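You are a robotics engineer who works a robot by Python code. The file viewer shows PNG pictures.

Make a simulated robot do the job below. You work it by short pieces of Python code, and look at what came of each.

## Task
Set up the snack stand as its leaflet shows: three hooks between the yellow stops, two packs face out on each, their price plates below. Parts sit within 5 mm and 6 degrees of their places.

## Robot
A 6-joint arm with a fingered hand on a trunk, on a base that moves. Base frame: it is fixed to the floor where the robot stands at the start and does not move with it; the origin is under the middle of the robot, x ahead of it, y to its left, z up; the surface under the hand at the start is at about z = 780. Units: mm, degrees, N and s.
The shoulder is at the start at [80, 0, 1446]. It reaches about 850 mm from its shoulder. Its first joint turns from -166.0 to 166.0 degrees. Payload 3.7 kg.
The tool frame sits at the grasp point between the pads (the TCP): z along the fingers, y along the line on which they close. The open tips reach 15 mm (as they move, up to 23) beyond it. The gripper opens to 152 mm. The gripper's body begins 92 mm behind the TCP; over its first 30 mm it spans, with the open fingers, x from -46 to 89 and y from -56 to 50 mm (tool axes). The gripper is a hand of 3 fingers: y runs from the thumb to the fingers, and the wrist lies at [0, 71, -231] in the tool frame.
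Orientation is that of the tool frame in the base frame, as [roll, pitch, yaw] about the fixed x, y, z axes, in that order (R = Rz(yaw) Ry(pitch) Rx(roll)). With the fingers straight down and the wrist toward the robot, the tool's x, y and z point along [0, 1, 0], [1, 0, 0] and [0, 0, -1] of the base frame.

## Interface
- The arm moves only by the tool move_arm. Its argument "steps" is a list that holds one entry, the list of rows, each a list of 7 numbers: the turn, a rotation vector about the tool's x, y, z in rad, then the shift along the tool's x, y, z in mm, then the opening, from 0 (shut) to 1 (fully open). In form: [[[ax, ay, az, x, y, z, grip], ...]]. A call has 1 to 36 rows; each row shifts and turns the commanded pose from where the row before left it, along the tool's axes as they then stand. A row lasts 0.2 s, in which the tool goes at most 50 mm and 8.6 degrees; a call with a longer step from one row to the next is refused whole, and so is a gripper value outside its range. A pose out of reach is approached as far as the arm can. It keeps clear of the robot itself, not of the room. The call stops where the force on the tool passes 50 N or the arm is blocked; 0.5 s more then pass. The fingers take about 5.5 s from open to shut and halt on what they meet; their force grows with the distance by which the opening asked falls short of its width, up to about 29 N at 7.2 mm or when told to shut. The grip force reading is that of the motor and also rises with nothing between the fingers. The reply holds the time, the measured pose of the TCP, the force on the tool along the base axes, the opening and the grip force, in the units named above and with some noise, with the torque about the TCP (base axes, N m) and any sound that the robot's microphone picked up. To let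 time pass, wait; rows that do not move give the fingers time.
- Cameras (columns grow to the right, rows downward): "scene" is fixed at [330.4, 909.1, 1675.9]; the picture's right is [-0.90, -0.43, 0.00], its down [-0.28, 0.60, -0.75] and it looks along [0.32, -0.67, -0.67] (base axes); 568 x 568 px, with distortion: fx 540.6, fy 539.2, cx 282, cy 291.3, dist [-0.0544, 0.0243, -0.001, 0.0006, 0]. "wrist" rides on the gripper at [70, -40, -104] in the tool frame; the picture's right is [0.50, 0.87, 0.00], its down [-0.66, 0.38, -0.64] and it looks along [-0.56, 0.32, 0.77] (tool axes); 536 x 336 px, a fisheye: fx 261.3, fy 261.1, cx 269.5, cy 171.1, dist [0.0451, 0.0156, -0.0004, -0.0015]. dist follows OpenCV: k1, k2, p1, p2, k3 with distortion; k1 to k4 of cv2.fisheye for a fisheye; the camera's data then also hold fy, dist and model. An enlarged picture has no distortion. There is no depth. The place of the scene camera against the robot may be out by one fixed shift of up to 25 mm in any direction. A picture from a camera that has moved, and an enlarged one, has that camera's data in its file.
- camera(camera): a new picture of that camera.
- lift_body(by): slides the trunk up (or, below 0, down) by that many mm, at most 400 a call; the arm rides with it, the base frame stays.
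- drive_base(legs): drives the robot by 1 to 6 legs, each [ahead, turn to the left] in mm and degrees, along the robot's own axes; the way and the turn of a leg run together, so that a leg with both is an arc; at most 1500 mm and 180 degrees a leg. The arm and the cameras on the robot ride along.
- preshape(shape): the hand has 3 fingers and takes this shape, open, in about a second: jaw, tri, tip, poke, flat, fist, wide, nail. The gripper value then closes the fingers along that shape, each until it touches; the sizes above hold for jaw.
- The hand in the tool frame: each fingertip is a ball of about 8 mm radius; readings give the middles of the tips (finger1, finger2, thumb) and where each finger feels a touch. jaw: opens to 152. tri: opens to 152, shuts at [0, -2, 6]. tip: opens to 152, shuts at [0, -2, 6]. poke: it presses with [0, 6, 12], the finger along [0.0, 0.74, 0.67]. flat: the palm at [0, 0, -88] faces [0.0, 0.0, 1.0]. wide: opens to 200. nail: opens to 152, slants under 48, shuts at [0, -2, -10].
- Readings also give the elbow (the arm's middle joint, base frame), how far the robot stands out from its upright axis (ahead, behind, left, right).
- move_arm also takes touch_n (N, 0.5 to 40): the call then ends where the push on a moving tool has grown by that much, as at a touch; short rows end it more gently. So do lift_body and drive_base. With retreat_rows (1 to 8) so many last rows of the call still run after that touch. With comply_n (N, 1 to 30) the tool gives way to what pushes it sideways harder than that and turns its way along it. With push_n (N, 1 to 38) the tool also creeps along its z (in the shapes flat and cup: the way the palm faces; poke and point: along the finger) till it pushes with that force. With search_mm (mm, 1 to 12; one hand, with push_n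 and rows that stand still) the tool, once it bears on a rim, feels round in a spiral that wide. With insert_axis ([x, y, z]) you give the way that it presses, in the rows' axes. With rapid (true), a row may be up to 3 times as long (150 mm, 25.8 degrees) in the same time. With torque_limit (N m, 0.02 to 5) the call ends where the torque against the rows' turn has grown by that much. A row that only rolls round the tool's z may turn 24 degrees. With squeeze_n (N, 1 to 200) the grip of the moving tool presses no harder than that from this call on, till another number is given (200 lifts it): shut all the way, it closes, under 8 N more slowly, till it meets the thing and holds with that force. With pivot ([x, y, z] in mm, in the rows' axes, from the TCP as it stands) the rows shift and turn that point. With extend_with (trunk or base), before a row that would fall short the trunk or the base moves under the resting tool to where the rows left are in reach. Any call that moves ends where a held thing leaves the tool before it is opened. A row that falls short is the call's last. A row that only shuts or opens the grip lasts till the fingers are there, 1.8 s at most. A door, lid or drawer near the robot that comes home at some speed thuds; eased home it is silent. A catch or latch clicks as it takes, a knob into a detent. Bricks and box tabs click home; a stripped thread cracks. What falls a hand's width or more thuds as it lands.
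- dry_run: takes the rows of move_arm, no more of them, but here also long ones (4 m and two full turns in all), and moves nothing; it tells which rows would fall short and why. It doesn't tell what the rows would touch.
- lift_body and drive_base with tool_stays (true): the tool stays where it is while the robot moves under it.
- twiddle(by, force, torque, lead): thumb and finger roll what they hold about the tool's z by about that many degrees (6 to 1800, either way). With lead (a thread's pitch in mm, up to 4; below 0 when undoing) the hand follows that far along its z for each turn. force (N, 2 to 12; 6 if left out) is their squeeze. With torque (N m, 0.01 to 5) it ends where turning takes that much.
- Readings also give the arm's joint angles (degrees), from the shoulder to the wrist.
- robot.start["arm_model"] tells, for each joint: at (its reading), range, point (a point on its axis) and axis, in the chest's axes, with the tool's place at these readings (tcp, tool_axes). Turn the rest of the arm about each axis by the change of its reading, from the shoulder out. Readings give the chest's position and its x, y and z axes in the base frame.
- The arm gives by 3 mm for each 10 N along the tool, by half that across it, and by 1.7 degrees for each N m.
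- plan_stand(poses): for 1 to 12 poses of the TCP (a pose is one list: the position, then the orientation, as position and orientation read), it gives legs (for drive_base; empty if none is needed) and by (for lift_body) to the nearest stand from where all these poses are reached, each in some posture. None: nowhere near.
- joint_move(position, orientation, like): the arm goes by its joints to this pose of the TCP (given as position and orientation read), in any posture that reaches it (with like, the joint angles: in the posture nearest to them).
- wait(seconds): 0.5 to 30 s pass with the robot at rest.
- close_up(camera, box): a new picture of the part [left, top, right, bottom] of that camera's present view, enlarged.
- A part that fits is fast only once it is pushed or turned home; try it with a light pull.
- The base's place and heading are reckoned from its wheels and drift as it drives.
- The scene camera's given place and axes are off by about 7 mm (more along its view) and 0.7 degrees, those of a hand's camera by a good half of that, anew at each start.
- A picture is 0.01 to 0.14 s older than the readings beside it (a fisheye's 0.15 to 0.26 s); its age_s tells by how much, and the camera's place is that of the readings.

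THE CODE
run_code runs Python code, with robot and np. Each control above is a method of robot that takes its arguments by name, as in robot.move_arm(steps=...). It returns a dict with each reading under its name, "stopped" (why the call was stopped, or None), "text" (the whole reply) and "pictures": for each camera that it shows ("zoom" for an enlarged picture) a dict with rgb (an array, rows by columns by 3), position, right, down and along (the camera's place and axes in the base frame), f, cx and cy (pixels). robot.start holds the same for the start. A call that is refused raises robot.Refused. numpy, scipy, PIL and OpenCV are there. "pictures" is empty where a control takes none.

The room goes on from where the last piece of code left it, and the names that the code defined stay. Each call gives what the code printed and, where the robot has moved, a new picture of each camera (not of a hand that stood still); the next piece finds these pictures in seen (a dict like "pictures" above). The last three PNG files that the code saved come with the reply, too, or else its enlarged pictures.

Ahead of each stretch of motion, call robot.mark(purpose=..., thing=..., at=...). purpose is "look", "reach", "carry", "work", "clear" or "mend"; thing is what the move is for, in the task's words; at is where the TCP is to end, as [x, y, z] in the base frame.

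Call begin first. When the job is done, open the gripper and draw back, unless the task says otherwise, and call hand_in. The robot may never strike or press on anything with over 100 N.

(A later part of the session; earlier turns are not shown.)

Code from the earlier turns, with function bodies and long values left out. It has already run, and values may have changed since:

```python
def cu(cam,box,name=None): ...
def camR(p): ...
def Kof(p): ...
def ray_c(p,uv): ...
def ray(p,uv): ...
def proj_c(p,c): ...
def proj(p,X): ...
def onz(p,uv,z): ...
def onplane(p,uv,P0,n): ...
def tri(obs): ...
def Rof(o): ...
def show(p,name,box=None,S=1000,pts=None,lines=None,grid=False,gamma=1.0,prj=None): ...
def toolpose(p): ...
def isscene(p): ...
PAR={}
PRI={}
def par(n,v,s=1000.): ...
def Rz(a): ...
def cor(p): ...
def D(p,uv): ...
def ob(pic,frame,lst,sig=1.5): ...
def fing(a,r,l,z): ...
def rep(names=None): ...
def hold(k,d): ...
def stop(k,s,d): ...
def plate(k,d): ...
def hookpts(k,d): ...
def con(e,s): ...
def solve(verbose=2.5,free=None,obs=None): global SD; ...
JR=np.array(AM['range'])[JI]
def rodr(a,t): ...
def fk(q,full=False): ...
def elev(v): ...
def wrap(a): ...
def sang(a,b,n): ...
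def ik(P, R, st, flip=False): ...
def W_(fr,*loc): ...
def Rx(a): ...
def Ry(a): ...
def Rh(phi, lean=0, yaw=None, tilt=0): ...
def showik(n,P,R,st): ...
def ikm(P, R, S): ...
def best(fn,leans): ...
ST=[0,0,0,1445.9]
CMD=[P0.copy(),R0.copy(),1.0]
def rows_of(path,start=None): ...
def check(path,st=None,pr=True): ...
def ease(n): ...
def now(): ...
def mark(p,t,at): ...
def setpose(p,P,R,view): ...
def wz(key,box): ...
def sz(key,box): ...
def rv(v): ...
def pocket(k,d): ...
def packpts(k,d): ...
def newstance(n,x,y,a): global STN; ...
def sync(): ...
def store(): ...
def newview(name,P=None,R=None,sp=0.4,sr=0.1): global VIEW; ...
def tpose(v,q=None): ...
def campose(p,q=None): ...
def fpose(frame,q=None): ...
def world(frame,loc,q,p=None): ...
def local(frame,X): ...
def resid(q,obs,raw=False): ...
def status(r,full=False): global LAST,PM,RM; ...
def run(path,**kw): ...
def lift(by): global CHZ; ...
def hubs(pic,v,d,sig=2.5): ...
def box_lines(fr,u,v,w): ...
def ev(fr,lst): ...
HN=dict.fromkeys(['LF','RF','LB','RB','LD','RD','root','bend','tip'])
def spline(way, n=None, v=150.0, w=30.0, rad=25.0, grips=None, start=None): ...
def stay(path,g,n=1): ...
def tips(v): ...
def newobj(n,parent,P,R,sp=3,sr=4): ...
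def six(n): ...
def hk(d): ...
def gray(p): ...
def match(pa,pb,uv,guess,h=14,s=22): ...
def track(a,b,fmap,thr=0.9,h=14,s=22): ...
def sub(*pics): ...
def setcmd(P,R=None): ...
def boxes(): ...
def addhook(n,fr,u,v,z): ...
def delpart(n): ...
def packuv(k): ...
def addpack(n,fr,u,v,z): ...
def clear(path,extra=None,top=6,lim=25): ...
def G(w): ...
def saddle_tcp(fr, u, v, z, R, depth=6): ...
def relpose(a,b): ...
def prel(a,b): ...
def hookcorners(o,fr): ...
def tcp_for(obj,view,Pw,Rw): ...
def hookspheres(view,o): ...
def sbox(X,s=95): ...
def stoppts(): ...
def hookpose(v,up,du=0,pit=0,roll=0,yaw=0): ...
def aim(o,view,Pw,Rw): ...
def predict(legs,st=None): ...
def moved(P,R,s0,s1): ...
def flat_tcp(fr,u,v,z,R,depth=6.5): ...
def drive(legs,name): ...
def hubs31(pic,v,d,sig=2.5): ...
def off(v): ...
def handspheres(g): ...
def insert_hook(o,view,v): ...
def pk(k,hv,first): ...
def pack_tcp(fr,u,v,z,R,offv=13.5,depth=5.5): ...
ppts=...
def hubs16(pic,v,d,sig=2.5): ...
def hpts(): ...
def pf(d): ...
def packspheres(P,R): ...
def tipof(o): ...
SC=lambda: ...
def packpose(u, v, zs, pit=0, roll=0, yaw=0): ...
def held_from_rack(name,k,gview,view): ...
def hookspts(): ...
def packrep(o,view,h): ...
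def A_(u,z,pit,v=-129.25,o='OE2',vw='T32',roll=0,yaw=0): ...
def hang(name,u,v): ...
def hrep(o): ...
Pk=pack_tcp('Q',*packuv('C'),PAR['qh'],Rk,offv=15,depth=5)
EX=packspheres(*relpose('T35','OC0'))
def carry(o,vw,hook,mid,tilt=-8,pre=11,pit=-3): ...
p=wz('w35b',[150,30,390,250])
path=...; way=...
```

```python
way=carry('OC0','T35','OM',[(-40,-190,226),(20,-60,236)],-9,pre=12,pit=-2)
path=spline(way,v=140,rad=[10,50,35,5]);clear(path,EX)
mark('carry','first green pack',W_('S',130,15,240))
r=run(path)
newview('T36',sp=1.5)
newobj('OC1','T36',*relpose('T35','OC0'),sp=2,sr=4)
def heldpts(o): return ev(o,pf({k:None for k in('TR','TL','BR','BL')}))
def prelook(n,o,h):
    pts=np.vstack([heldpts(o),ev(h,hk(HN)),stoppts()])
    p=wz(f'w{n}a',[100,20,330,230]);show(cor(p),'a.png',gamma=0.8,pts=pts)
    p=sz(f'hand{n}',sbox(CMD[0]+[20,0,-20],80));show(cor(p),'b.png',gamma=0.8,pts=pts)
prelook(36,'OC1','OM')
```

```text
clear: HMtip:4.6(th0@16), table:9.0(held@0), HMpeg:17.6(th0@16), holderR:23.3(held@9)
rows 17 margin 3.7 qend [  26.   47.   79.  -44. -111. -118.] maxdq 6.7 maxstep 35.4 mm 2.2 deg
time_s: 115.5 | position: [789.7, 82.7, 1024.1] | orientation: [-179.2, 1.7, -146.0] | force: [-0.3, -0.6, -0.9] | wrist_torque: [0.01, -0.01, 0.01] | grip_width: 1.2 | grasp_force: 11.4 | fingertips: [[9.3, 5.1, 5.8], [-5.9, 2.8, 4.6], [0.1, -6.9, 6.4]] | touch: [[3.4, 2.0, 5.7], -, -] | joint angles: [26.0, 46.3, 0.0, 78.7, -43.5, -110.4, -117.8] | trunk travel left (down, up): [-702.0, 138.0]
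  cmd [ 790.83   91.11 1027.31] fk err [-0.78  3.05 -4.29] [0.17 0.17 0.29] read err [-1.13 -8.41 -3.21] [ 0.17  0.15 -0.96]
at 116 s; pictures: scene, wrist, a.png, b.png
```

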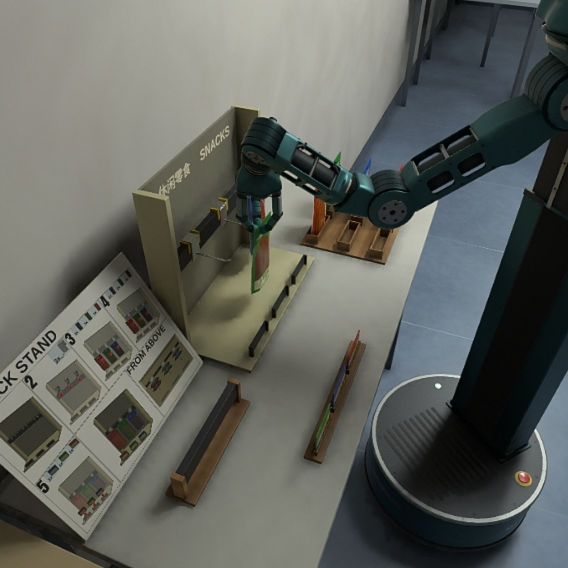

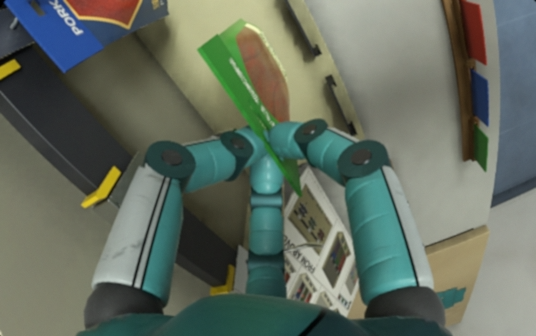

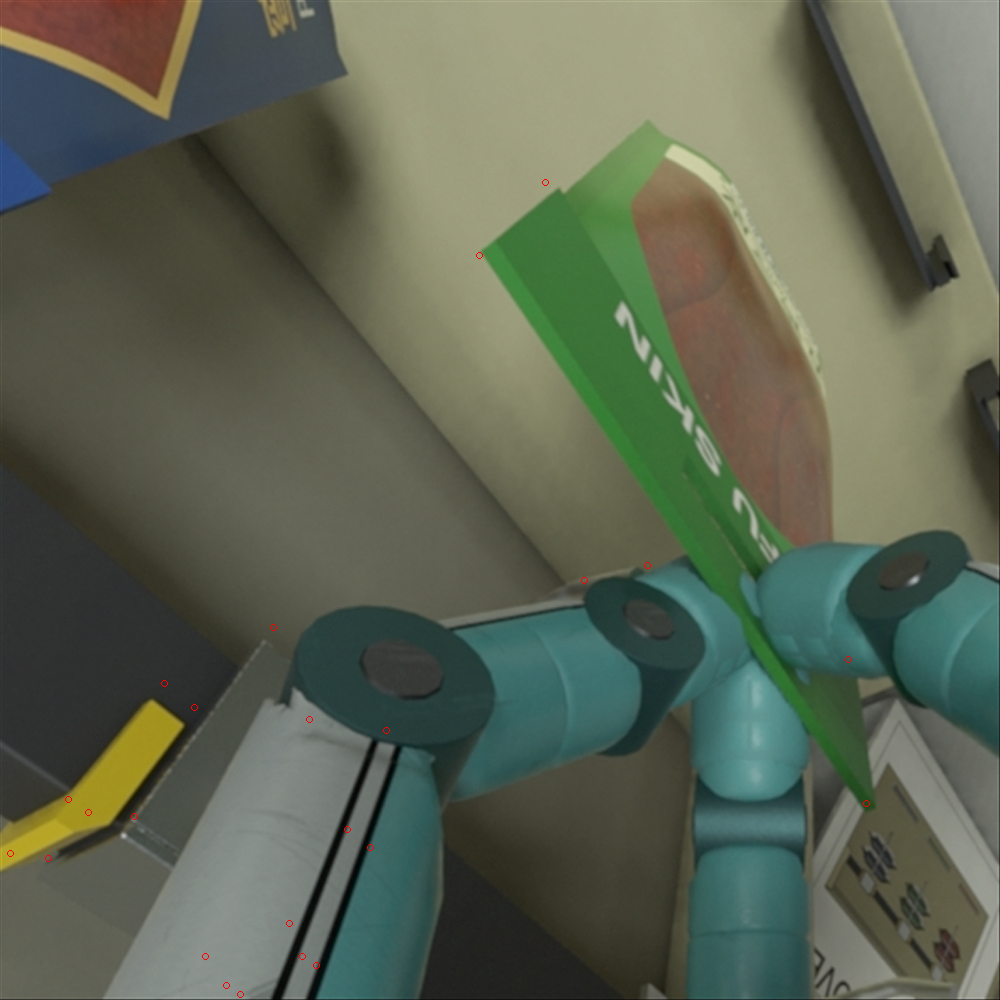

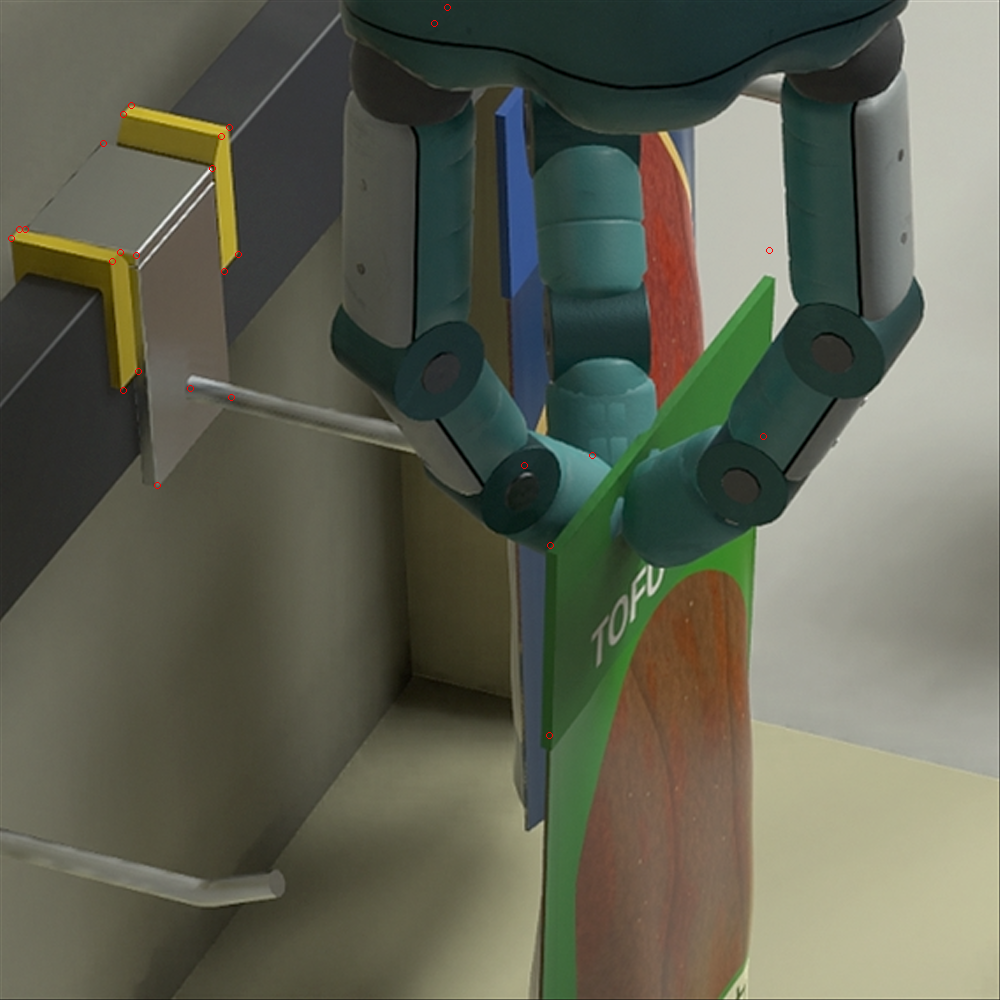

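```python
ob('w36a','OM',hk(dict(RD=(267,640),RF=(122,833))))
ob('w36a','S',stop('M',-1,dict(BO=(151,699),BI=(184,724))))
ob('w36a','OC1',pf(dict(TR=(494,243),bTR=(480,253),BR=(560,188),TL=(877,805),bTL=(868,810))))
ob('hand36','OC1',pf(dict(TR=(775,278),bTR=(766,275),TL=(556,554),bTL=(545,552),BL=(552,749),bBL=(542,746))))
hubs16('hand36','T36',{}) 
solve(free=six('T36')+six('OC1'),obs=sub('w36a','hand36'))
packrep('OC1','T36','OM');print(off('T36'))
p=wz('w36b',[230,20,430,280]);show(cor(p),'a.png',gamma=0.8,pts=np.vstack([hpts(),ev('OL',hk(HN))]))
p=wz('w36c',[200,100,280,160]);show(cor(p),'b.png',gamma=0.8,pts=np.vstack([ev('OM',hk(HN)),ev('OC1',pf({k:None for k in('sTR','sTL','sBR','sBL')}))]))
```

```text
rms 1.282736090418166
OC1 in S [ 57.87   0.35 244.43] rpy [ 2.34 -2.63  0.05]
slot [ 58.57   0.98 229.02] tip [ 71.68   0.41 231.59]
[[-6.61 14.48 -6.79]
 [ 7.74 20.09 -6.  ]
 [ 7.34  8.62 -7.33]]
[ 0.32  0.08 -3.47]
at 116 s; pictures: a.png, b.png
```

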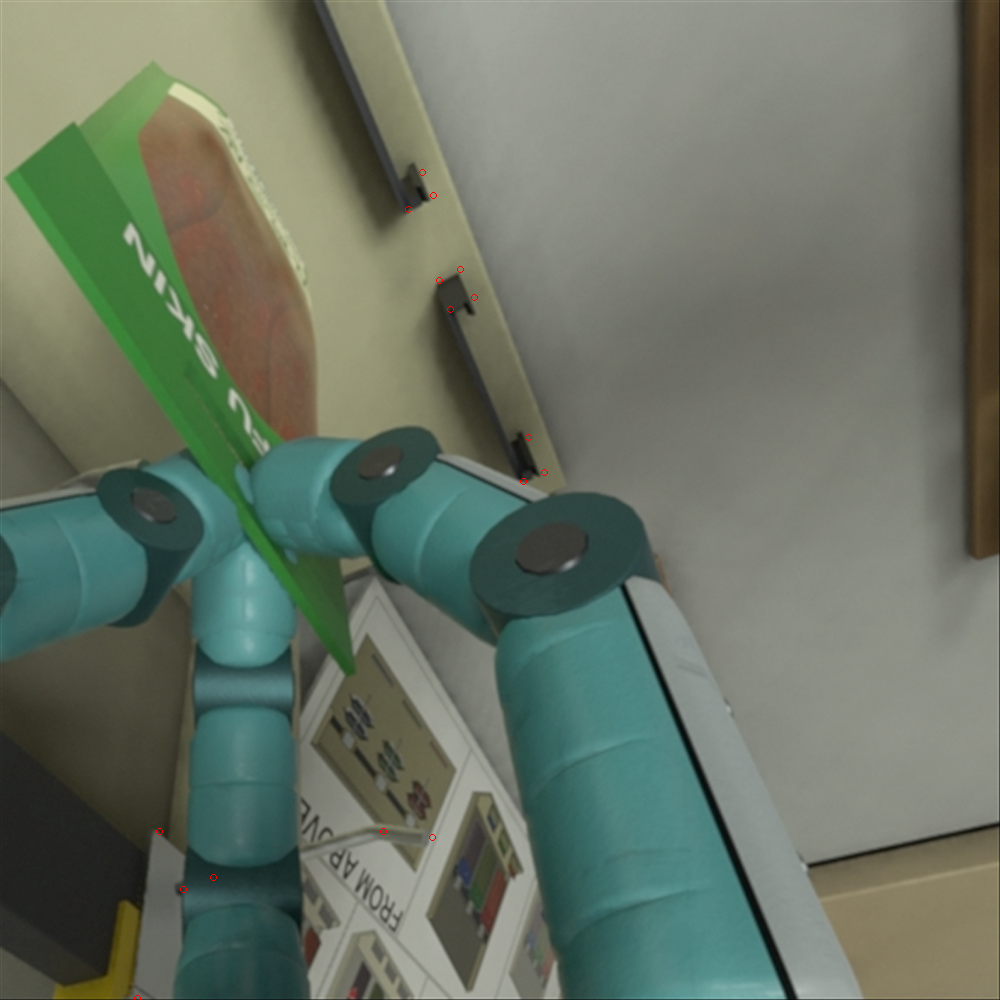

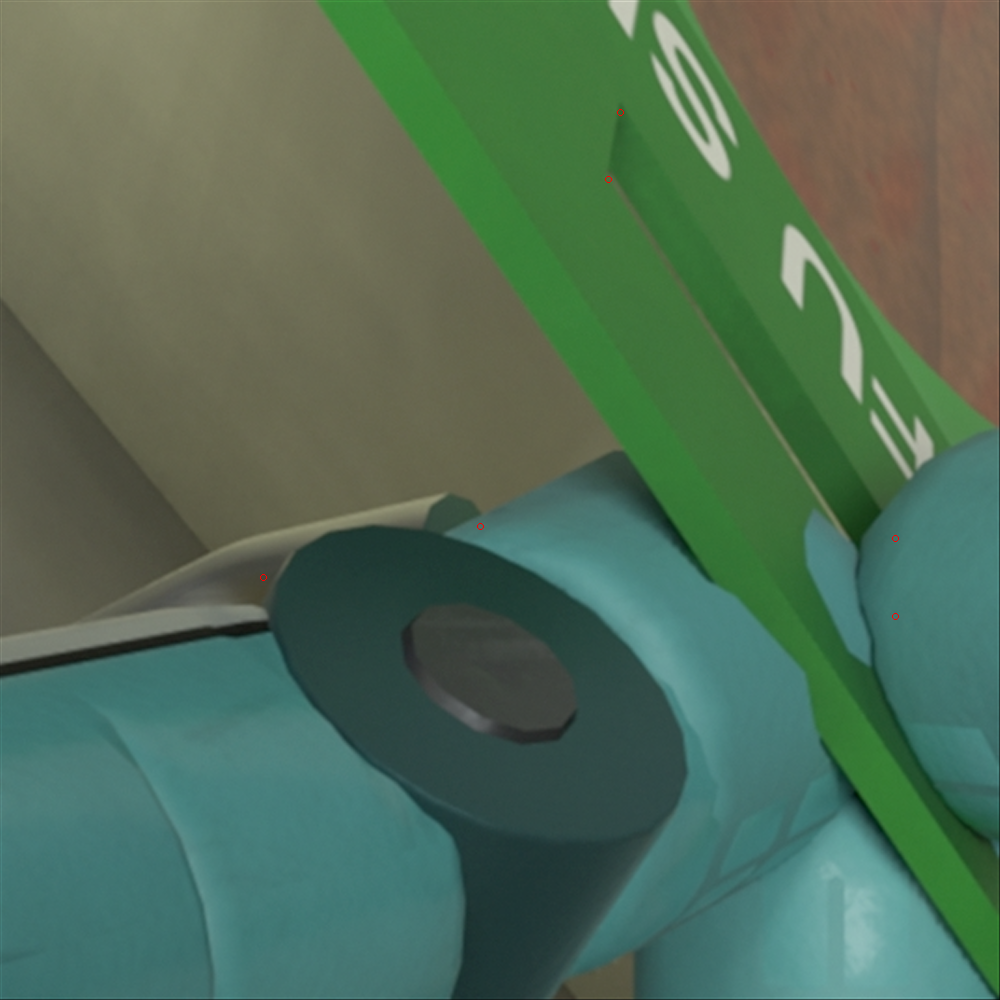

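```python
ob('w36c','OM',hk(dict(tip=(453,524))),sig=5)
ob('w36b','OL',hk(dict(RD=(153,830))))
ob('w36b','S',[('(hu0,0+hw,tb+hh)',(430,198)),('(hu1,0+hw,tb+hh)',(406,213)),('(hu0,hp-hw,tb)',(458,273)),('(hu1,hp-hw,tb)',(436,284))])
for a in 'abc': PRI['T36_'+a]=(0,0.2)
solve(free=six('T36')+six('OC1'),obs=sub('w36a','hand36','w36b','w36c'))
packrep('OC1','T36','OM');print(off('T36'));print(local('S',ev('OM',hk(HN)))[-3:])
def thread(o,vw,h,uend,pend,dz=0.3):
    root,bend,tip=local('S',ev(h,hk(HN)))[-3:]
    zl=lambda u:np.interp(u,[bend[0],root[0]],[bend[2],root[2]])+dz
    vl=lambda u:np.interp(u,[bend[0],root[0]],[bend[1],root[1]])
    A=lambda u,z,pit:aim(o,vw,*packpose(u,vl(u),z,pit))
    way=[A(tip[0]-6,tip[2]+dz,-2),A(tip[0]+0.5,tip[2]-0.1+dz,-1),A(bend[0]+0.3,zl(bend[0])+0.2,-2 if pend<-5 else -1)]
    if pend<-5: way+=[A(100,zl(100),-9),A(118,zl(118),-17)]
    return way+[A(uend,zl(uend)-0.4,pend)]
EX=packspheres(*relpose('T36','OC1'))
way=thread('OC1','T36','OM',130,-19.5)
path=spline(way,n=18,v=30,w=15,rad=[4,2,3,5,5,5]);check(path);clear(path,EX)
```

```text
rms 3.447765681266766
   w36c (kf-pgl2,0,pgz2-kz) [453. 524.] [20.22 -1.12]
   w36b (kf,-kw,-kh) [153. 830.] [5.48 2.31]
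OC1 in S [ 57.71   0.53 244.62] rpy [ 2.35 -2.48  0.  ]
slot [ 58.38   1.16 229.2 ] tip [ 71.68   0.41 231.59]
[[-6.83 14.42 -6.34]
 [ 7.52 20.03 -5.61]
 [ 7.12  8.56 -6.9 ]]
[-0.05  0.16 -2.89]
[[149.58   0.07 225.66]
 [ 84.87   0.35 226.02]
 [ 71.68   0.41 231.59]]
rows 18 margin 4.2 qend [  25.   45.   75.  -49.  -94. -106.] maxdq 2.7 maxstep 6.3 mm 2.5 deg
  clear: HMtip:3.2(th0@7), rail:4.6(f20@17), HMpeg:5.2(th0@8), HM:5.6(th1@17), stopMl:6.6(f20@17), stopMr:8.0(th1@17)
at 116 s; pictures: none, as the robot has not moved
```

```python
r=run(path,touch_n=2.5)
newview('T37',sp=1.5,sr=0.2)
newobj('OC2','T37',*relpose('T36','OC1'),sp=1,sr=3)
def endlook(n,o,h):
    pts=np.vstack([heldpts(o),ev(h,hk(HN)),stoppts()])
    p=wz(f'w{n}a',[100,20,400,250]);show(cor(p),'a.png',gamma=0.8,pts=pts)
    p=sz(f'hand{n}',sbox(CMD[0]+[0,0,-20],80));show(cor(p),'b.png',gamma=0.8,pts=pts)
endlook(37,'OC2','OM')
```

```text
rows 18 margin 4.2 qend [  25.   45.   75.  -49.  -94. -106.] maxdq 2.7 maxstep 6.3 mm 2.5 deg
time_s: 119.5 | position: [857.3, 86.8, 1020.6] | orientation: [-168.3, 15.3, -144.9] | force: [0.2, 0.3, -1.5] | wrist_torque: [0.02, 0.04, -0.02] | grip_width: 1.2 | grasp_force: 11.9 | fingertips: [[9.3, 5.1, 5.8], [-6.1, 4.1, 4.9], [0.1, -6.9, 6.4]] | touch: [[4.1, 2.6, 5.4], -, -] | joint angles: [25.2, 45.1, 0.0, 74.5, -49.3, -93.7, -105.5] | trunk travel left (down, up): [-702.0, 138.0]
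  cmd [ 857.76   96.56 1023.47] fk err [-0.32  2.69 -3.16] [ 0.01 -0.    0.34] read err [-0.46 -9.76 -2.87] [ 0.04 -0.01 -0.94]
at 120 s; pictures: scene, wrist, a.png, b.png
```

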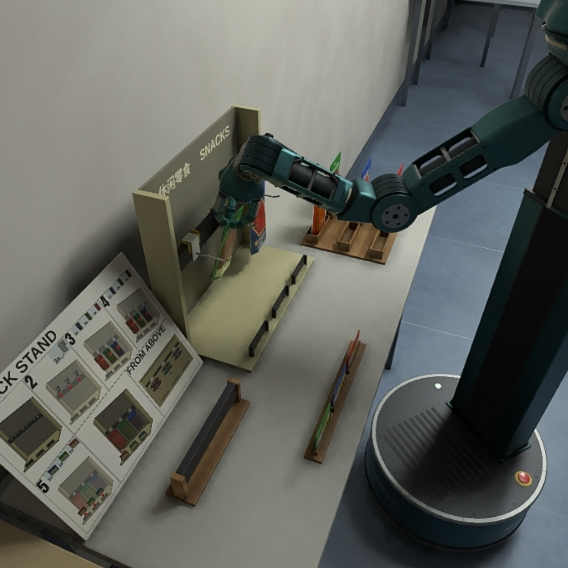

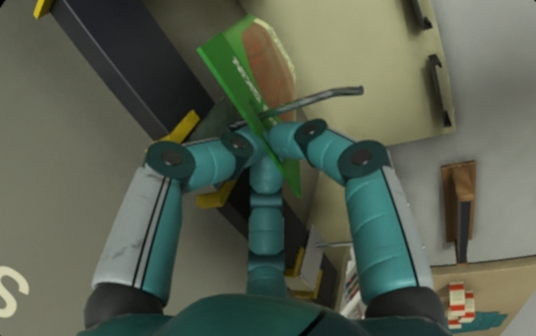

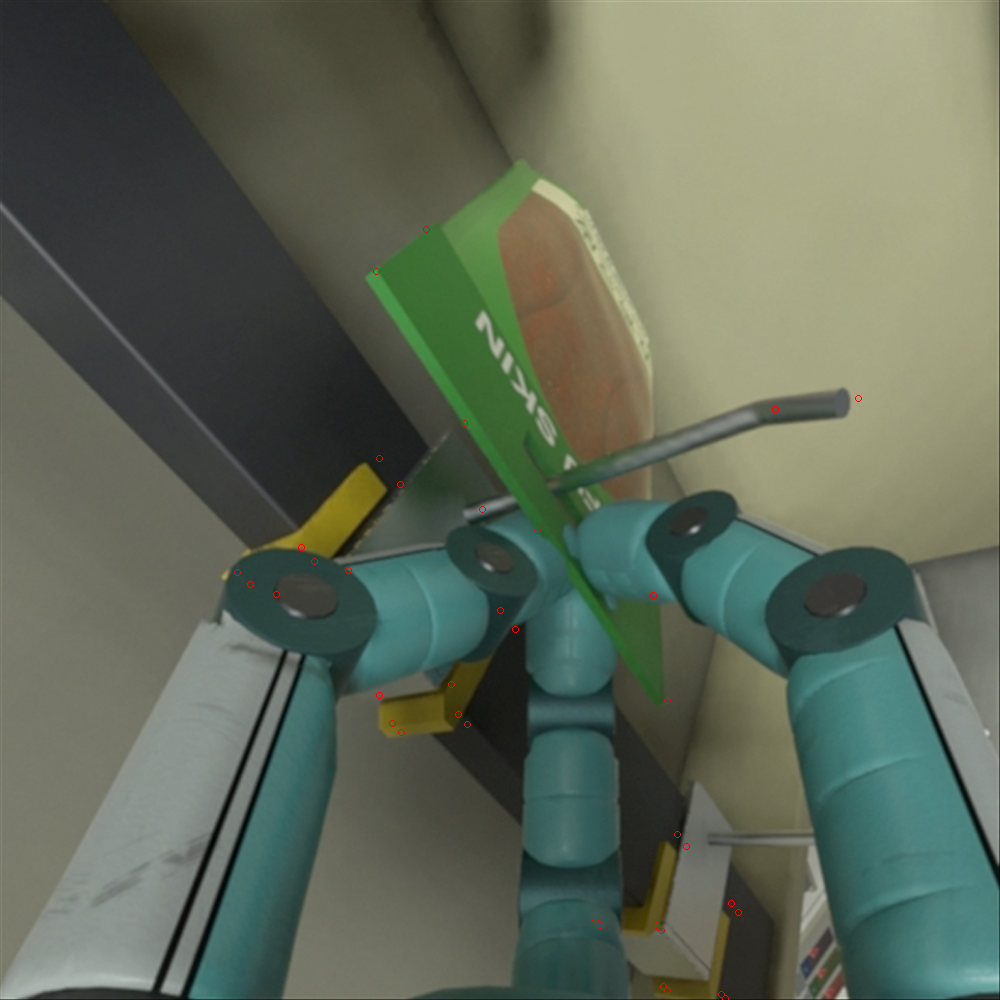

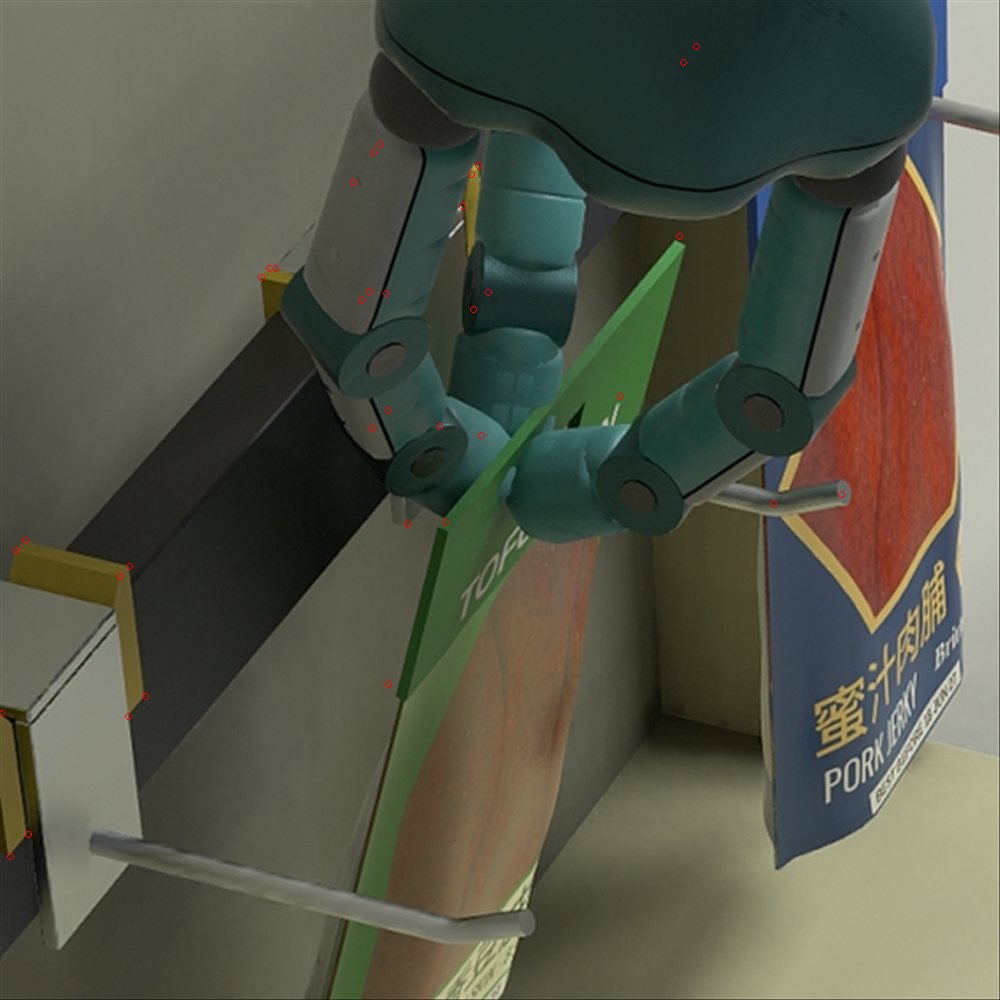

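```python
ob('w37a','OM',hk(dict(tip=(843,402),bend=(757,414),root=(465,515))))
ob('w37a','OL',hk(dict(RD=(692,781),root=(709,839))))
ob('w37a','S',stop('M',-1,dict(BO=(365,462),BI=(388,490))))
ob('w37a','OC2',pf(dict(TR=(376,271),bTR=(365,277),BR=(437,223),TL=(666,701),bTL=(658,705))))
ob('hand37','OC2',pf(dict(TR=(686,244),bTR=(676,240),TL=(448,531),bTL=(437,528),BL=(407,699),bBL=(397,696))))
solve(free=six('T37')+six('OC2'),obs=sub('w37a','hand37'))
packrep('OC2','T37','OM');print(off('T37'), 'pivot',local('S',W_('OC2',0,0,-PAR['slt'])))
P,R=fpose('T37');clear([(P,R,0)]);clear([(P,R,G(13))])
```

```text
rms 2.038675089169497
   w37a (kf-pgl,0,pgz1-kz) [757. 414.] [ 4.26 -0.31]
   w37a (kf,0,pgz-kz) [465. 515.] [ 5.74 -1.22]
   w37a (kf,-kw,-kh) [692. 781.] [ 5.34 -1.58]
OC2 in S [123.49   0.81 241.91] rpy [ -0.04 -16.12  -0.3 ]
slot [127.78   0.77 227.08] tip [ 71.68   0.41 231.59]
[[-7.13 14.4  -6.89]
 [ 6.62 21.36 -5.68]
 [ 6.88  8.69 -6.62]]
[-2.01  0.72 -1.56] pivot [126.8    0.78 230.47]
  clear: HMpeg:4.9(th0@0), rail:6.5(f20@0), HM:7.2(th1@0), stopMl:8.7(f20@0), stopMr:9.1(th1@0), HMtip:11.1(f11@0)
  clear: rail:3.9(f20@0), HMpeg:4.0(th0@0), HM:5.1(th1@0), stopMr:6.5(th1@0), stopMl:7.5(f20@0), HMtip:9.0(f10@0)
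at 120 s; pictures: none, as the robot has not moved
```

```python
P1,R1=aim('OC2','T37',*packpose(131,0.4,224.7,-17.5))
o=off('T37');clear([(P1+o,R1,0)]);clear([(P1+o+[0,0,1],R1,G(13))])
def release(P1,R1,g,back=8):
    Rs=Rz(PAR['Sa'])
    path=spline([(P1,R1)],n=3)+[(P1,R1,0),(P1,R1,g)]
    return path+spline([(P1+[0,0,16],R1),(P1+Rs@[-back,0,36],R1)],n=5,rad=6,start=[P1,R1,g])
path=release(P1,R1,G(13))
r=run(path[:4])
mark('clear','first green pack',path[-1][0])
r=run(path[4:])
newview('T38',sp=1.5,sr=0.2)
p=wz('w38a',[100,20,400,250]);show(cor(p),'a.png',gamma=0.8)
p=sz('hand38',sbox(W_('S',120,0,200),90));show(cor(p),'b.png',gamma=0.8,pts=ev('OM',hk(HN)))
```

```text
clear: HMpeg:2.9(th0@0), rail:4.1(f20@0), HM:4.9(th1@0), stopMl:6.0(f20@0), stopMr:6.4(th1@0), HMtip:10.4(f11@0)
  clear: rail:1.6(f20@0), HMpeg:2.8(th0@0), HM:2.8(th1@0), stopMr:4.2(th1@0), stopMl:4.8(f20@0), HMtip:8.5(f11@0)
rows 4 margin 21.1 qend [  25.   44.   76.  -50.  -93. -105.] maxdq 0.7 maxstep 1.8 mm 0.7 deg
time_s: 120.4 | position: [858.3, 86.8, 1017.4] | orientation: [-167.7, 16.2, -144.7] | force: [0.6, 0.6, -0.4] | wrist_torque: [-0.01, 0.01, 0.01] | grip_width: 1.2 | grasp_force: 11.9 | fingertips: [[9.3, 5.1, 5.8], [-6.1, 4.1, 4.9], [0.1, -6.9, 6.4]] | touch: [[3.6, 2.1, 6.0], -, -] | joint angles: [25.2, 44.3, 0.0, 75.1, -49.7, -92.7, -104.6] | trunk travel left (down, up): [-702.0, 138.0]
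  cmd [ 860.56   96.41 1021.08] fk err [-1.23  1.85 -2.99] [-0.02  0.14 -0.04] read err [-2.26 -9.61 -3.68] [-0.05  0.29 -1.21]
rows 6 margin 17.6 qend [  25.   46.   81.  -50.  -97. -110.] maxdq 1.7 maxstep 11.0 mm 0.0 deg
time_s: 122.8 | position: [851.2, 86.5, 1054.3] | orientation: [-167.6, 16.3, -144.7] | force: [0.8, -0.2, 0.6] | wrist_torque: [-0.01, -0.05, 0.0] | grip_width: 14.3 | grasp_force: 0.0 | fingertips: [[12.9, 7.1, 5.9], [-13.3, 6.2, 6.0], [-0.1, -14.5, 6.2]] | joint angles: [24.8, 46.0, 0.0, 80.1, -50.3, -97.2, -109.5] | trunk travel left (down, up): [-702.0, 138.0]
  cmd [ 852.59   95.72 1057.08] fk err [-0.58  2.66 -3.07] [0.03 0.09 0.01] read err [-1.39 -9.22 -2.78] [-0.07  0.15 -1.24]
at 123 s; pictures: scene, wrist, a.png, b.png
```

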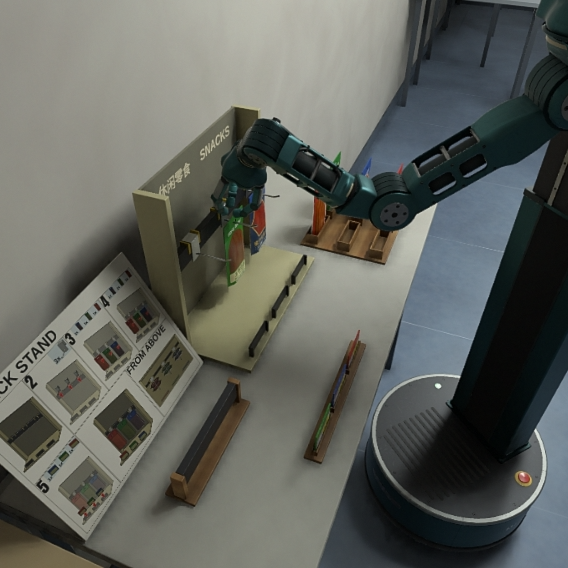

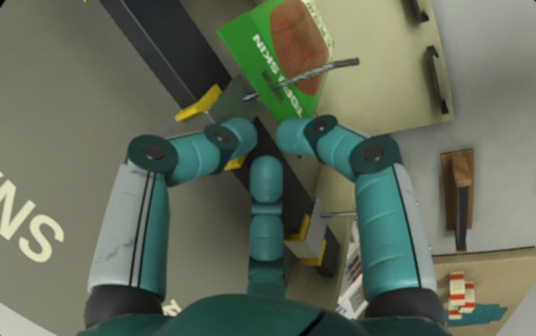

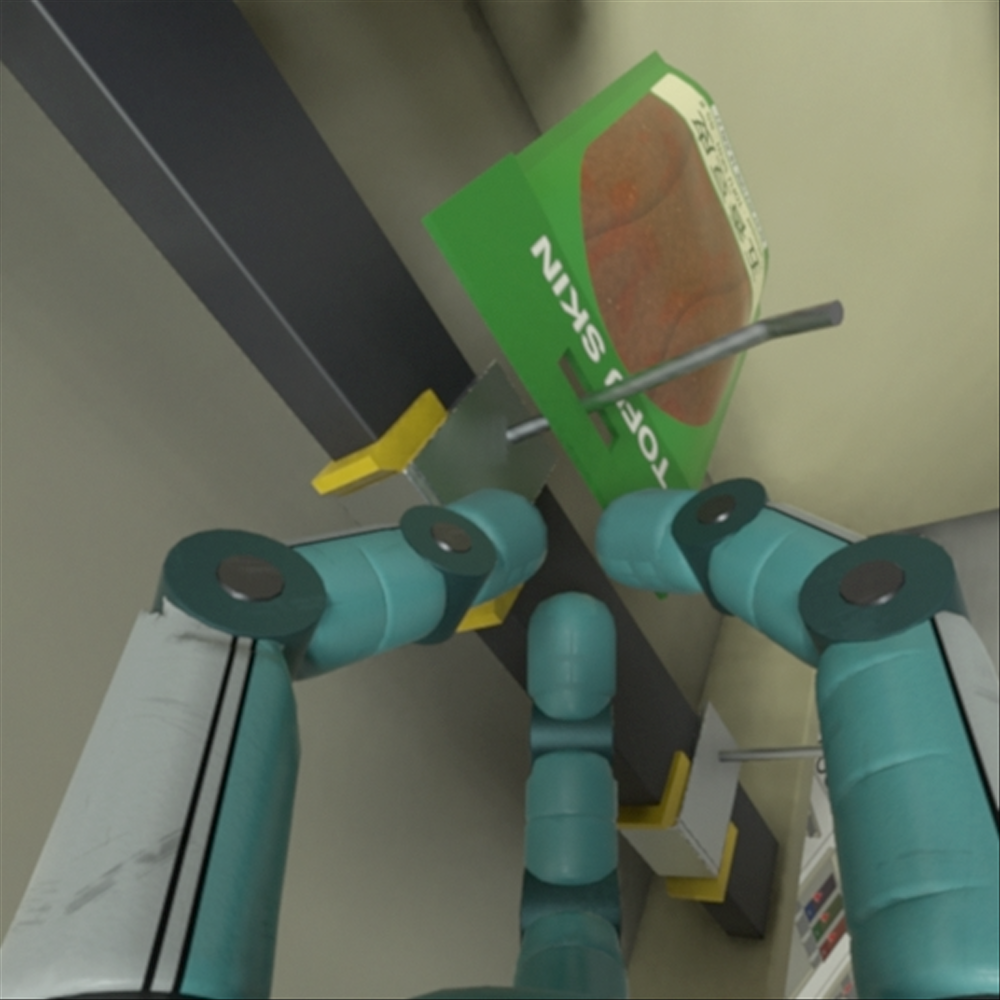

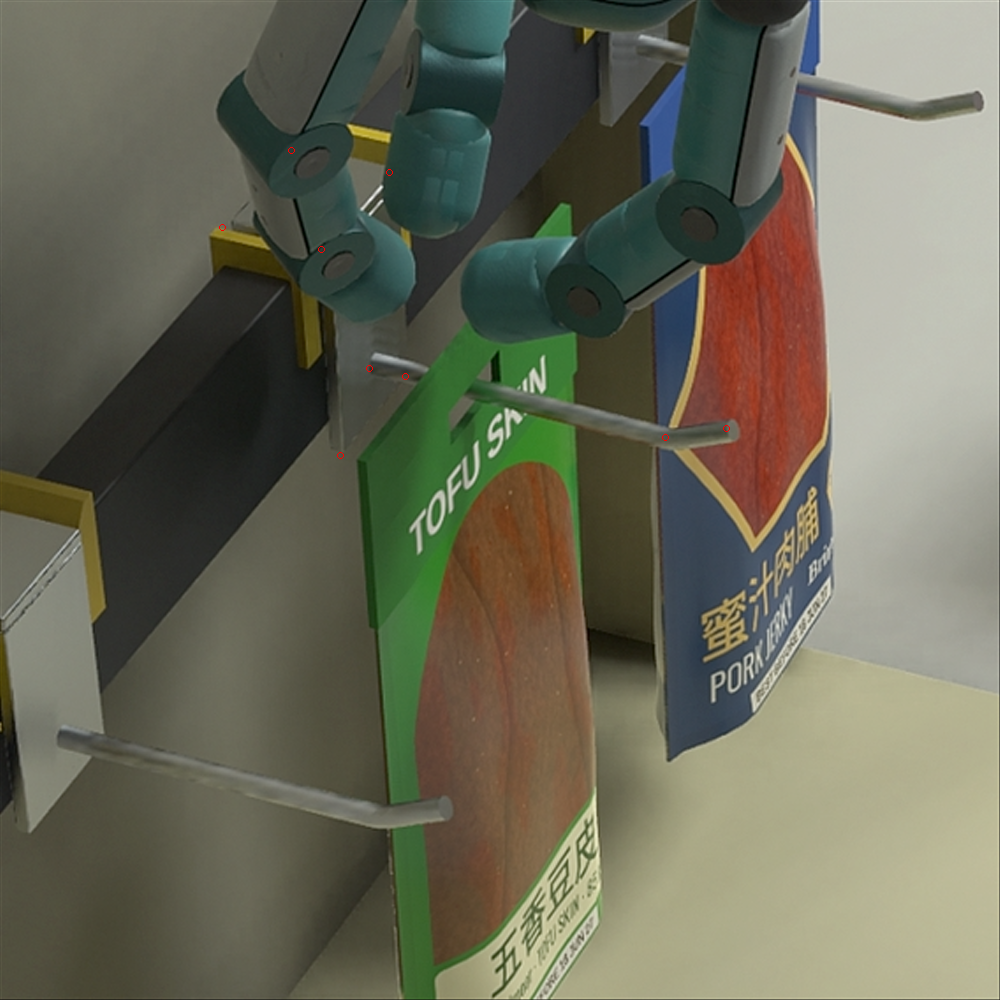

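```python
hang('OC',129,0)
newobj('OM2','S',*relpose('S','OM'),sp=[0.5,2,0.3],sr=[0.5,1,1.5])
ob('w38a','OM2',hk(dict(tip=(837,313),bend=(766,331),RD=(496,361),root=(508,436))))
ob('w38a','OL',hk(dict(RD=(709,702),root=(722,756))))
ob('w38a','S',stop('M',-1,dict(BO=(430,388),BI=(449,413),TBO=(311,482))))
ob('w38a','OC',pf(dict(TR=(428,215),bTR=(421,220),BR=(512,153),TL=(666,599))))
ob('hand38','OC',pf(dict(TR=(572,206),bTR=(563,203),TL=(367,463),bTL=(357,461),BL=(379,629),bBL=(369,626))))
ob('hand38','OM2',hk(dict(tip=(733,431),bend=(668,439),root=(374,363),LD=(342,451))))
solve(free=six('T38')+six('OC')+six('OM2'),obs=sub('w38a','hand38'))
hrep('OC');print(off('T38'));print(local('S',ev('OM2',hk(HN)))[-3:])
addpack('hungC','S',128,0,240)
for lean in(0,5,10,15,20):
  for tl in(0,-3,3):
    Rk=Rh(120,lean,PAR['Qa'],tl);Pk=pack_tcp('Q',*packuv('F'),PAR['qh'],Rk,offv=16,depth=6)
    print(lean,tl,ik(Pk,Rk,ST)[0].round(),ik(Pk+[0,0,42],Rk,ST)[0].round())
print(JR)
```

```text
rms 1.0122143223215336
OC in S [127.86  -1.46 239.46] rpy [-0.28 -0.78  0.51]
slot [128.08  -1.54 224.03]
[-0.58  0.48 -4.5 ]
[[149.71  -1.75 225.49]
 [ 85.01  -1.73 224.33]
 [ 71.69  -1.73 229.58]]
0 0 [  94.   21.  112.  -10.  -93. -169.] [  94.   25.  115.  -10. -101. -170.]
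0 -3 [  92.   22.  110.  -12.  -95. -169.] [  92.   27.  113.  -13. -103. -171.]
0 3 [  95.   19.  113.   -7.  -92. -168.] [  95.   24.  117.   -8. -100. -169.]
5 0 [  96.   23.  109.   -6.  -96. -168.] [  96.   28.  112.   -6. -104. -169.]
5 -3 [  94.   25.  106.   -8.  -98. -169.] [  94.   29.  110.   -9. -105. -170.]
5 3 [  97.   22.  110.   -3.  -95. -168.] [  97.   26.  114.   -3. -103. -168.]
10 0 [  98.   26.  105.   -2.  -99. -168.] [  98.   30.  108.   -2. -107. -168.]
10 -3 [  96.   27.  103.   -5. -100. -168.] [  96.   31.  106.   -5. -108. -169.]
10 3 [  99.   24.  107.    1.  -98. -167.] [  99.   29.  110.    1. -105. -167.]
15 0 [ 100.   28.  101.    2. -101. -167.] [ 100.   32.  104.    2. -108. -167.]
15 -3 [  98.   29.   99.   -1. -102. -168.] [  98.   33.  102.   -1. -109. -168.]
15 3 [ 101.   27.  103.    5. -100. -167.] [ 101.   31.  106.    5. -107. -166.]
20 0 [ 102.   30.   96.    6. -103. -167.] [ 102.   34.  100.    6. -110. -166.]
20 -3 [ 100.   32.   94.    3. -104. -167.] [ 100.   35.   97.    3. -111. -166.]
20 3 [ 103.   29.   98.    8. -101. -166.] [ 103.   33.  101.    9. -109. -165.]
[[-164.  164.]
 [ -66.  124.]
 [   2.  147.]
 [-164.  164.]
 [-115.   55.]
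 [-172.  172.]]
at 123 s; pictures: none, as the robot has not moved
```

```python
Rk=Rh(120,5,PAR['Qa'],0);Pk=pack_tcp('Q',*packuv('F'),PAR['qh'],Rk,offv=16,depth=5.5)
print(local('S',Pk))
Rm=Rh(120,3,PAR['Qa'],8)
path=spline([(W_('S',40,-80,262),Rh(120,1,PAR['Qa'],15)),(Pk+[0,8,32],Rk),(Pk,Rk)],v=175,rad=[50,14,5],grips=G(17))
check(path);clear(path);print([float(round(check([x],pr=False),1)) for x in path]);print(np.array([local('Q',x[0]) for x in path[-8:]]))
```

```text
[-147.6  -440.74  175.01]
rows 19 margin 3.7 qend [  96.   23.  109.   -6.  -97. -168.] maxdq 7.1 maxstep 44.2 mm 1.7 deg
  clear: packF:1.5(th0@18), stopMl:11.5(f20@0), HM:12.9(th0@0), rail:16.5(f20@0), stopMr:18.6(th0@1), hungC:22.9(f10@0)
[17.2, 16.1, 14.4, 12.4, 10.1, 8.1, 6.7, 6.0, 5.6, 5.6, 6.0, 6.8, 7.8, 9.0, 7.1, 4.5, 3.7, 3.7, 3.7]
[[ -20.47  -46.99  226.55]
 [ -38.91  -81.84  221.12]
 [ -55.75 -113.68  216.16]
 [ -70.55 -141.66  211.8 ]
 [ -82.75 -164.86  207.65]
 [ -87.13 -176.08  192.23]
 [ -87.4  -179.26  179.48]
 [ -87.5  -180.38  175.01]]
at 123 s; pictures: none, as the robot has not moved
```

```python
path=spline([(W_('S',40,-80,262),Rh(120,1,PAR['Qa'],15)),(Pk+[0,8,40],Rk),(Pk,Rk)],v=165,rad=[50,16,5],grips=G(17))
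clear(path)
mark('reach','first red pack',Pk)
r=run(path)
def picklook(n,k):
    newview(f'T{n}',sp=1.5)
    p=wz(f'w{n}a',[150,30,390,250]);show(cor(p),'a.png',gamma=0.8,pts=ppts(k))
    p=sz(f'hand{n}',sbox(CMD[0]+[0,0,-10],80));show(cor(p),'b.png',gamma=0.8,pts=ppts(k))
picklook(39,'F')
```

```text
clear: packF:1.5(th0@19), stopMl:11.5(f20@0), HM:12.9(th0@0), rail:16.5(f20@0), stopMr:18.6(th0@1), hungC:22.9(f10@0)
rows 20 margin 3.6 qend [  96.   23.  109.   -6.  -97. -168.] maxdq 6.8 maxstep 42.3 mm 1.6 deg
time_s: 127.1 | position: [612.4, -387.3, 951.8] | orientation: [175.7, 2.5, -146.3] | force: [0.8, 0.1, -1.0] | wrist_torque: [0.0, 0.01, -0.02] | grip_width: 17.8 | grasp_force: 0.0 | fingertips: [[15.5, 8.9, 6.0], [-15.2, 9.5, 6.4], [-0.1, -16.4, 5.6]] | joint angles: [95.6, 22.9, 0.0, 108.2, -5.9, -95.8, -168.0] | trunk travel left (down, up): [-702.0, 138.0]
  cmd [ 622.03 -381.34  954.75] fk err [ 0.52  1.2  -3.39] [ 0.07 -0.01 -0.09] read err [-9.63 -5.96 -2.95] [-0.03 -0.02 -1.15]
at 127 s; pictures: scene, wrist, a.png, b.png
```

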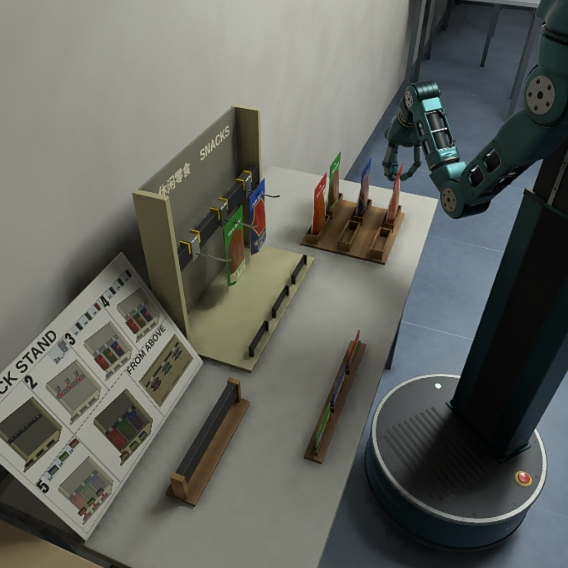

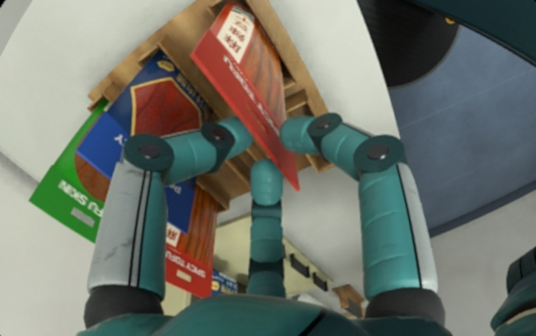

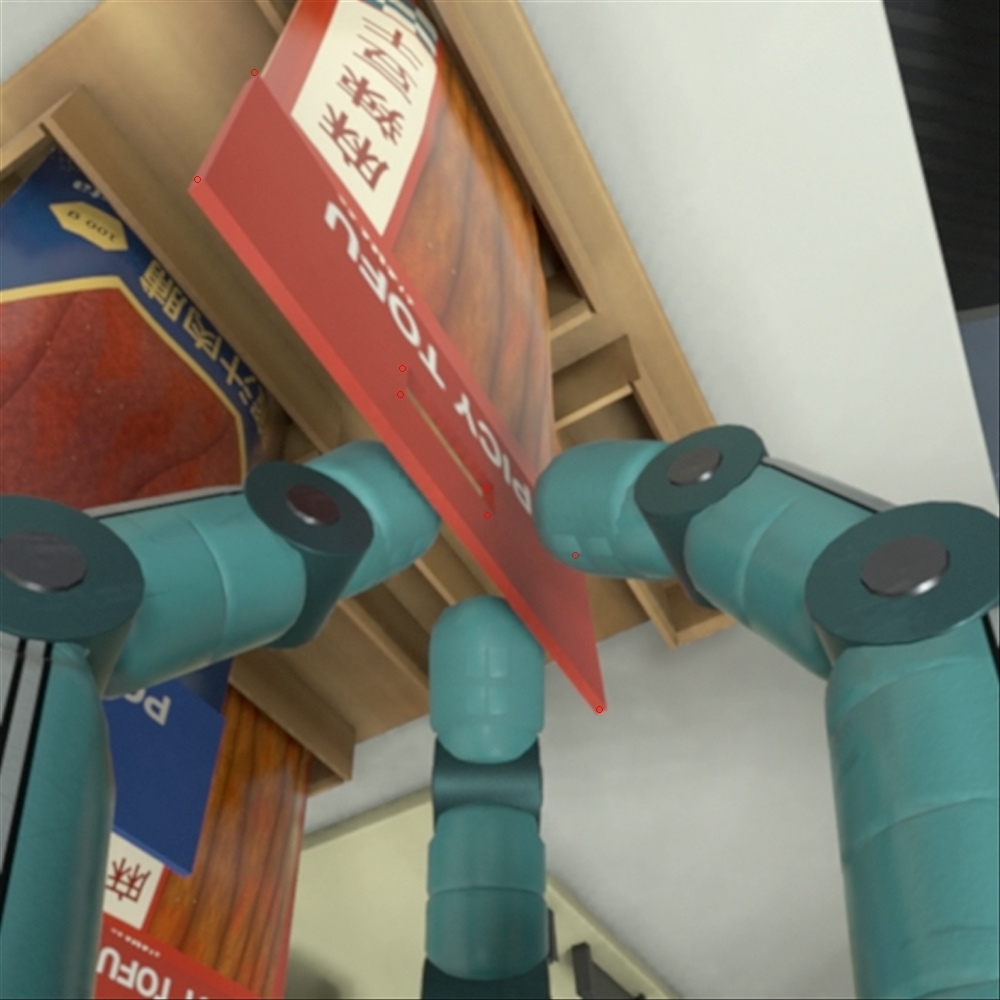

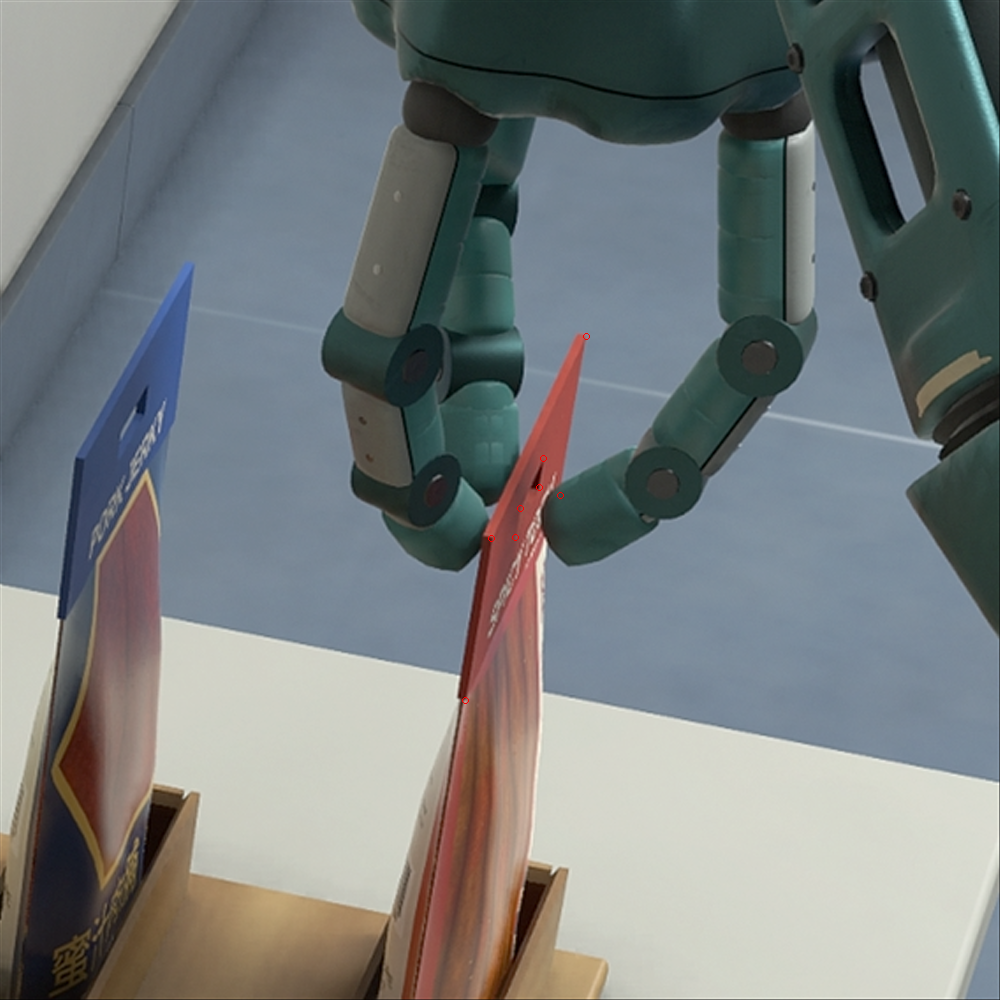

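```python
ob('w39a','Q',packpts('F',dict(TR=(201,180),BR=(258,74),TL=(606,710))))
solve(free=six('T39'),obs=sub('w39a'));print(off('T39'))
r=run(stay([],0,1),squeeze_n=14)
delpart('packF')
held_from_rack('OF0','F','T39','T39')
EX=packspheres(*relpose('T39','OF0'))
for tilt,mid in((-12,[(-125,-260,220),(0,20,238)]),(-10,[(-115,-270,220),(10,-20,236)]),(-10,[(-115,-290,220),(-30,-170,226),(25,40,240)])):
    way=carry('OF0','T39','OL',mid,tilt,pit=-3,pre=12)
    path=spline(way,v=170,rad=[10,50,60,40,5])
    check(path);clear(path,EX,lim=40);print([float(round(check([x],pr=False),1)) for x in path])
```

```text
rms 1.2551833801661476
[ 0.62 -0.15 -0.48]
rows 1 margin 3.7 qend [  96.   23.  109.   -6.  -97. -168.] maxdq 0 maxstep 0.0 mm 0.0 deg
time_s: 128.5 | position: [612.5, -387.2, 951.8] | orientation: [175.7, 2.6, -146.4] | force: [0.8, 0.9, -0.1] | mean force: [0.12, 0.05, -0.02] | wrist_torque: [0.03, 0.03, 0.0] | grip_width: 2.2 | grasp_force: 14.1 | fingertips: [[9.0, 5.7, 4.9], [-6.2, 3.5, 5.3], [1.2, -7.0, 5.2]] | touch: [[3.7, 2.6, 5.3], -, -] | joint angles: [95.6, 22.9, 0.0, 108.3, -5.9, -95.8, -168.0] | trunk travel left (down, up): [-702.0, 138.0]
  cmd [ 622.03 -381.34  954.75] fk err [ 0.64  1.1  -2.91] [ 0.   -0.09 -0.09] read err [-9.53 -5.86 -2.95] [ 0.03 -0.1  -1.25]
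rows 23 margin 0.4 qend [  16.   56.   60.  -40. -108. -100.] maxdq 9.1 maxstep 44.7 mm 2.4 deg
  clear: HLtip:3.0(th0@22), table:9.4(held@0), HLpeg:16.3(th0@22), holderM:30.0(held@14), holderR:30.0(held@14), holderL:39.8(held@17)
[3.6, 3.4, 3.1, 4.1, 6.6, 7.3, 6.5, 6.2, 5.8, 4.6, 2.9, 1.6, 0.8, 0.4, 0.5, 0.7, 0.9, 1.4, 2.4, 3.7, 5.1, 6.2, 6.6]
rows 22 margin 1.4 qend [  16.   56.   60.  -40. -108. -100.] maxdq 8.8 maxstep 46.0 mm 2.1 deg
  clear: HLtip:2.6(th0@21), table:9.4(held@0), HLpeg:16.3(th0@21), holderR:26.9(held@13), holderM:27.0(held@13), HMtip:32.4(th1@16)
[3.6, 3.4, 3.0, 4.5, 7.2, 7.0, 6.3, 5.7, 4.8, 3.4, 2.3, 1.6, 1.4, 1.6, 1.6, 1.7, 2.0, 2.8, 3.9, 5.2, 6.2, 6.6]
rows 23 margin 2.2 qend [  16.   56.   60.  -40. -108. -100.] maxdq 8.2 maxstep 44.4 mm 2.2 deg
  clear: HLtip:2.7(th0@22), table:9.4(held@0), HLpeg:16.3(th0@22), holderR:23.6(held@12), holderM:26.7(held@13), packDbelly:33.5(held@6)
[3.6, 3.4, 3.1, 4.1, 6.7, 7.7, 7.2, 6.8, 6.4, 5.8, 5.4, 4.6, 3.6, 2.7, 2.2, 2.2, 2.3, 2.5, 3.2, 4.2, 5.3, 6.3, 6.6]
at 129 s; pictures: scene, wrist
```

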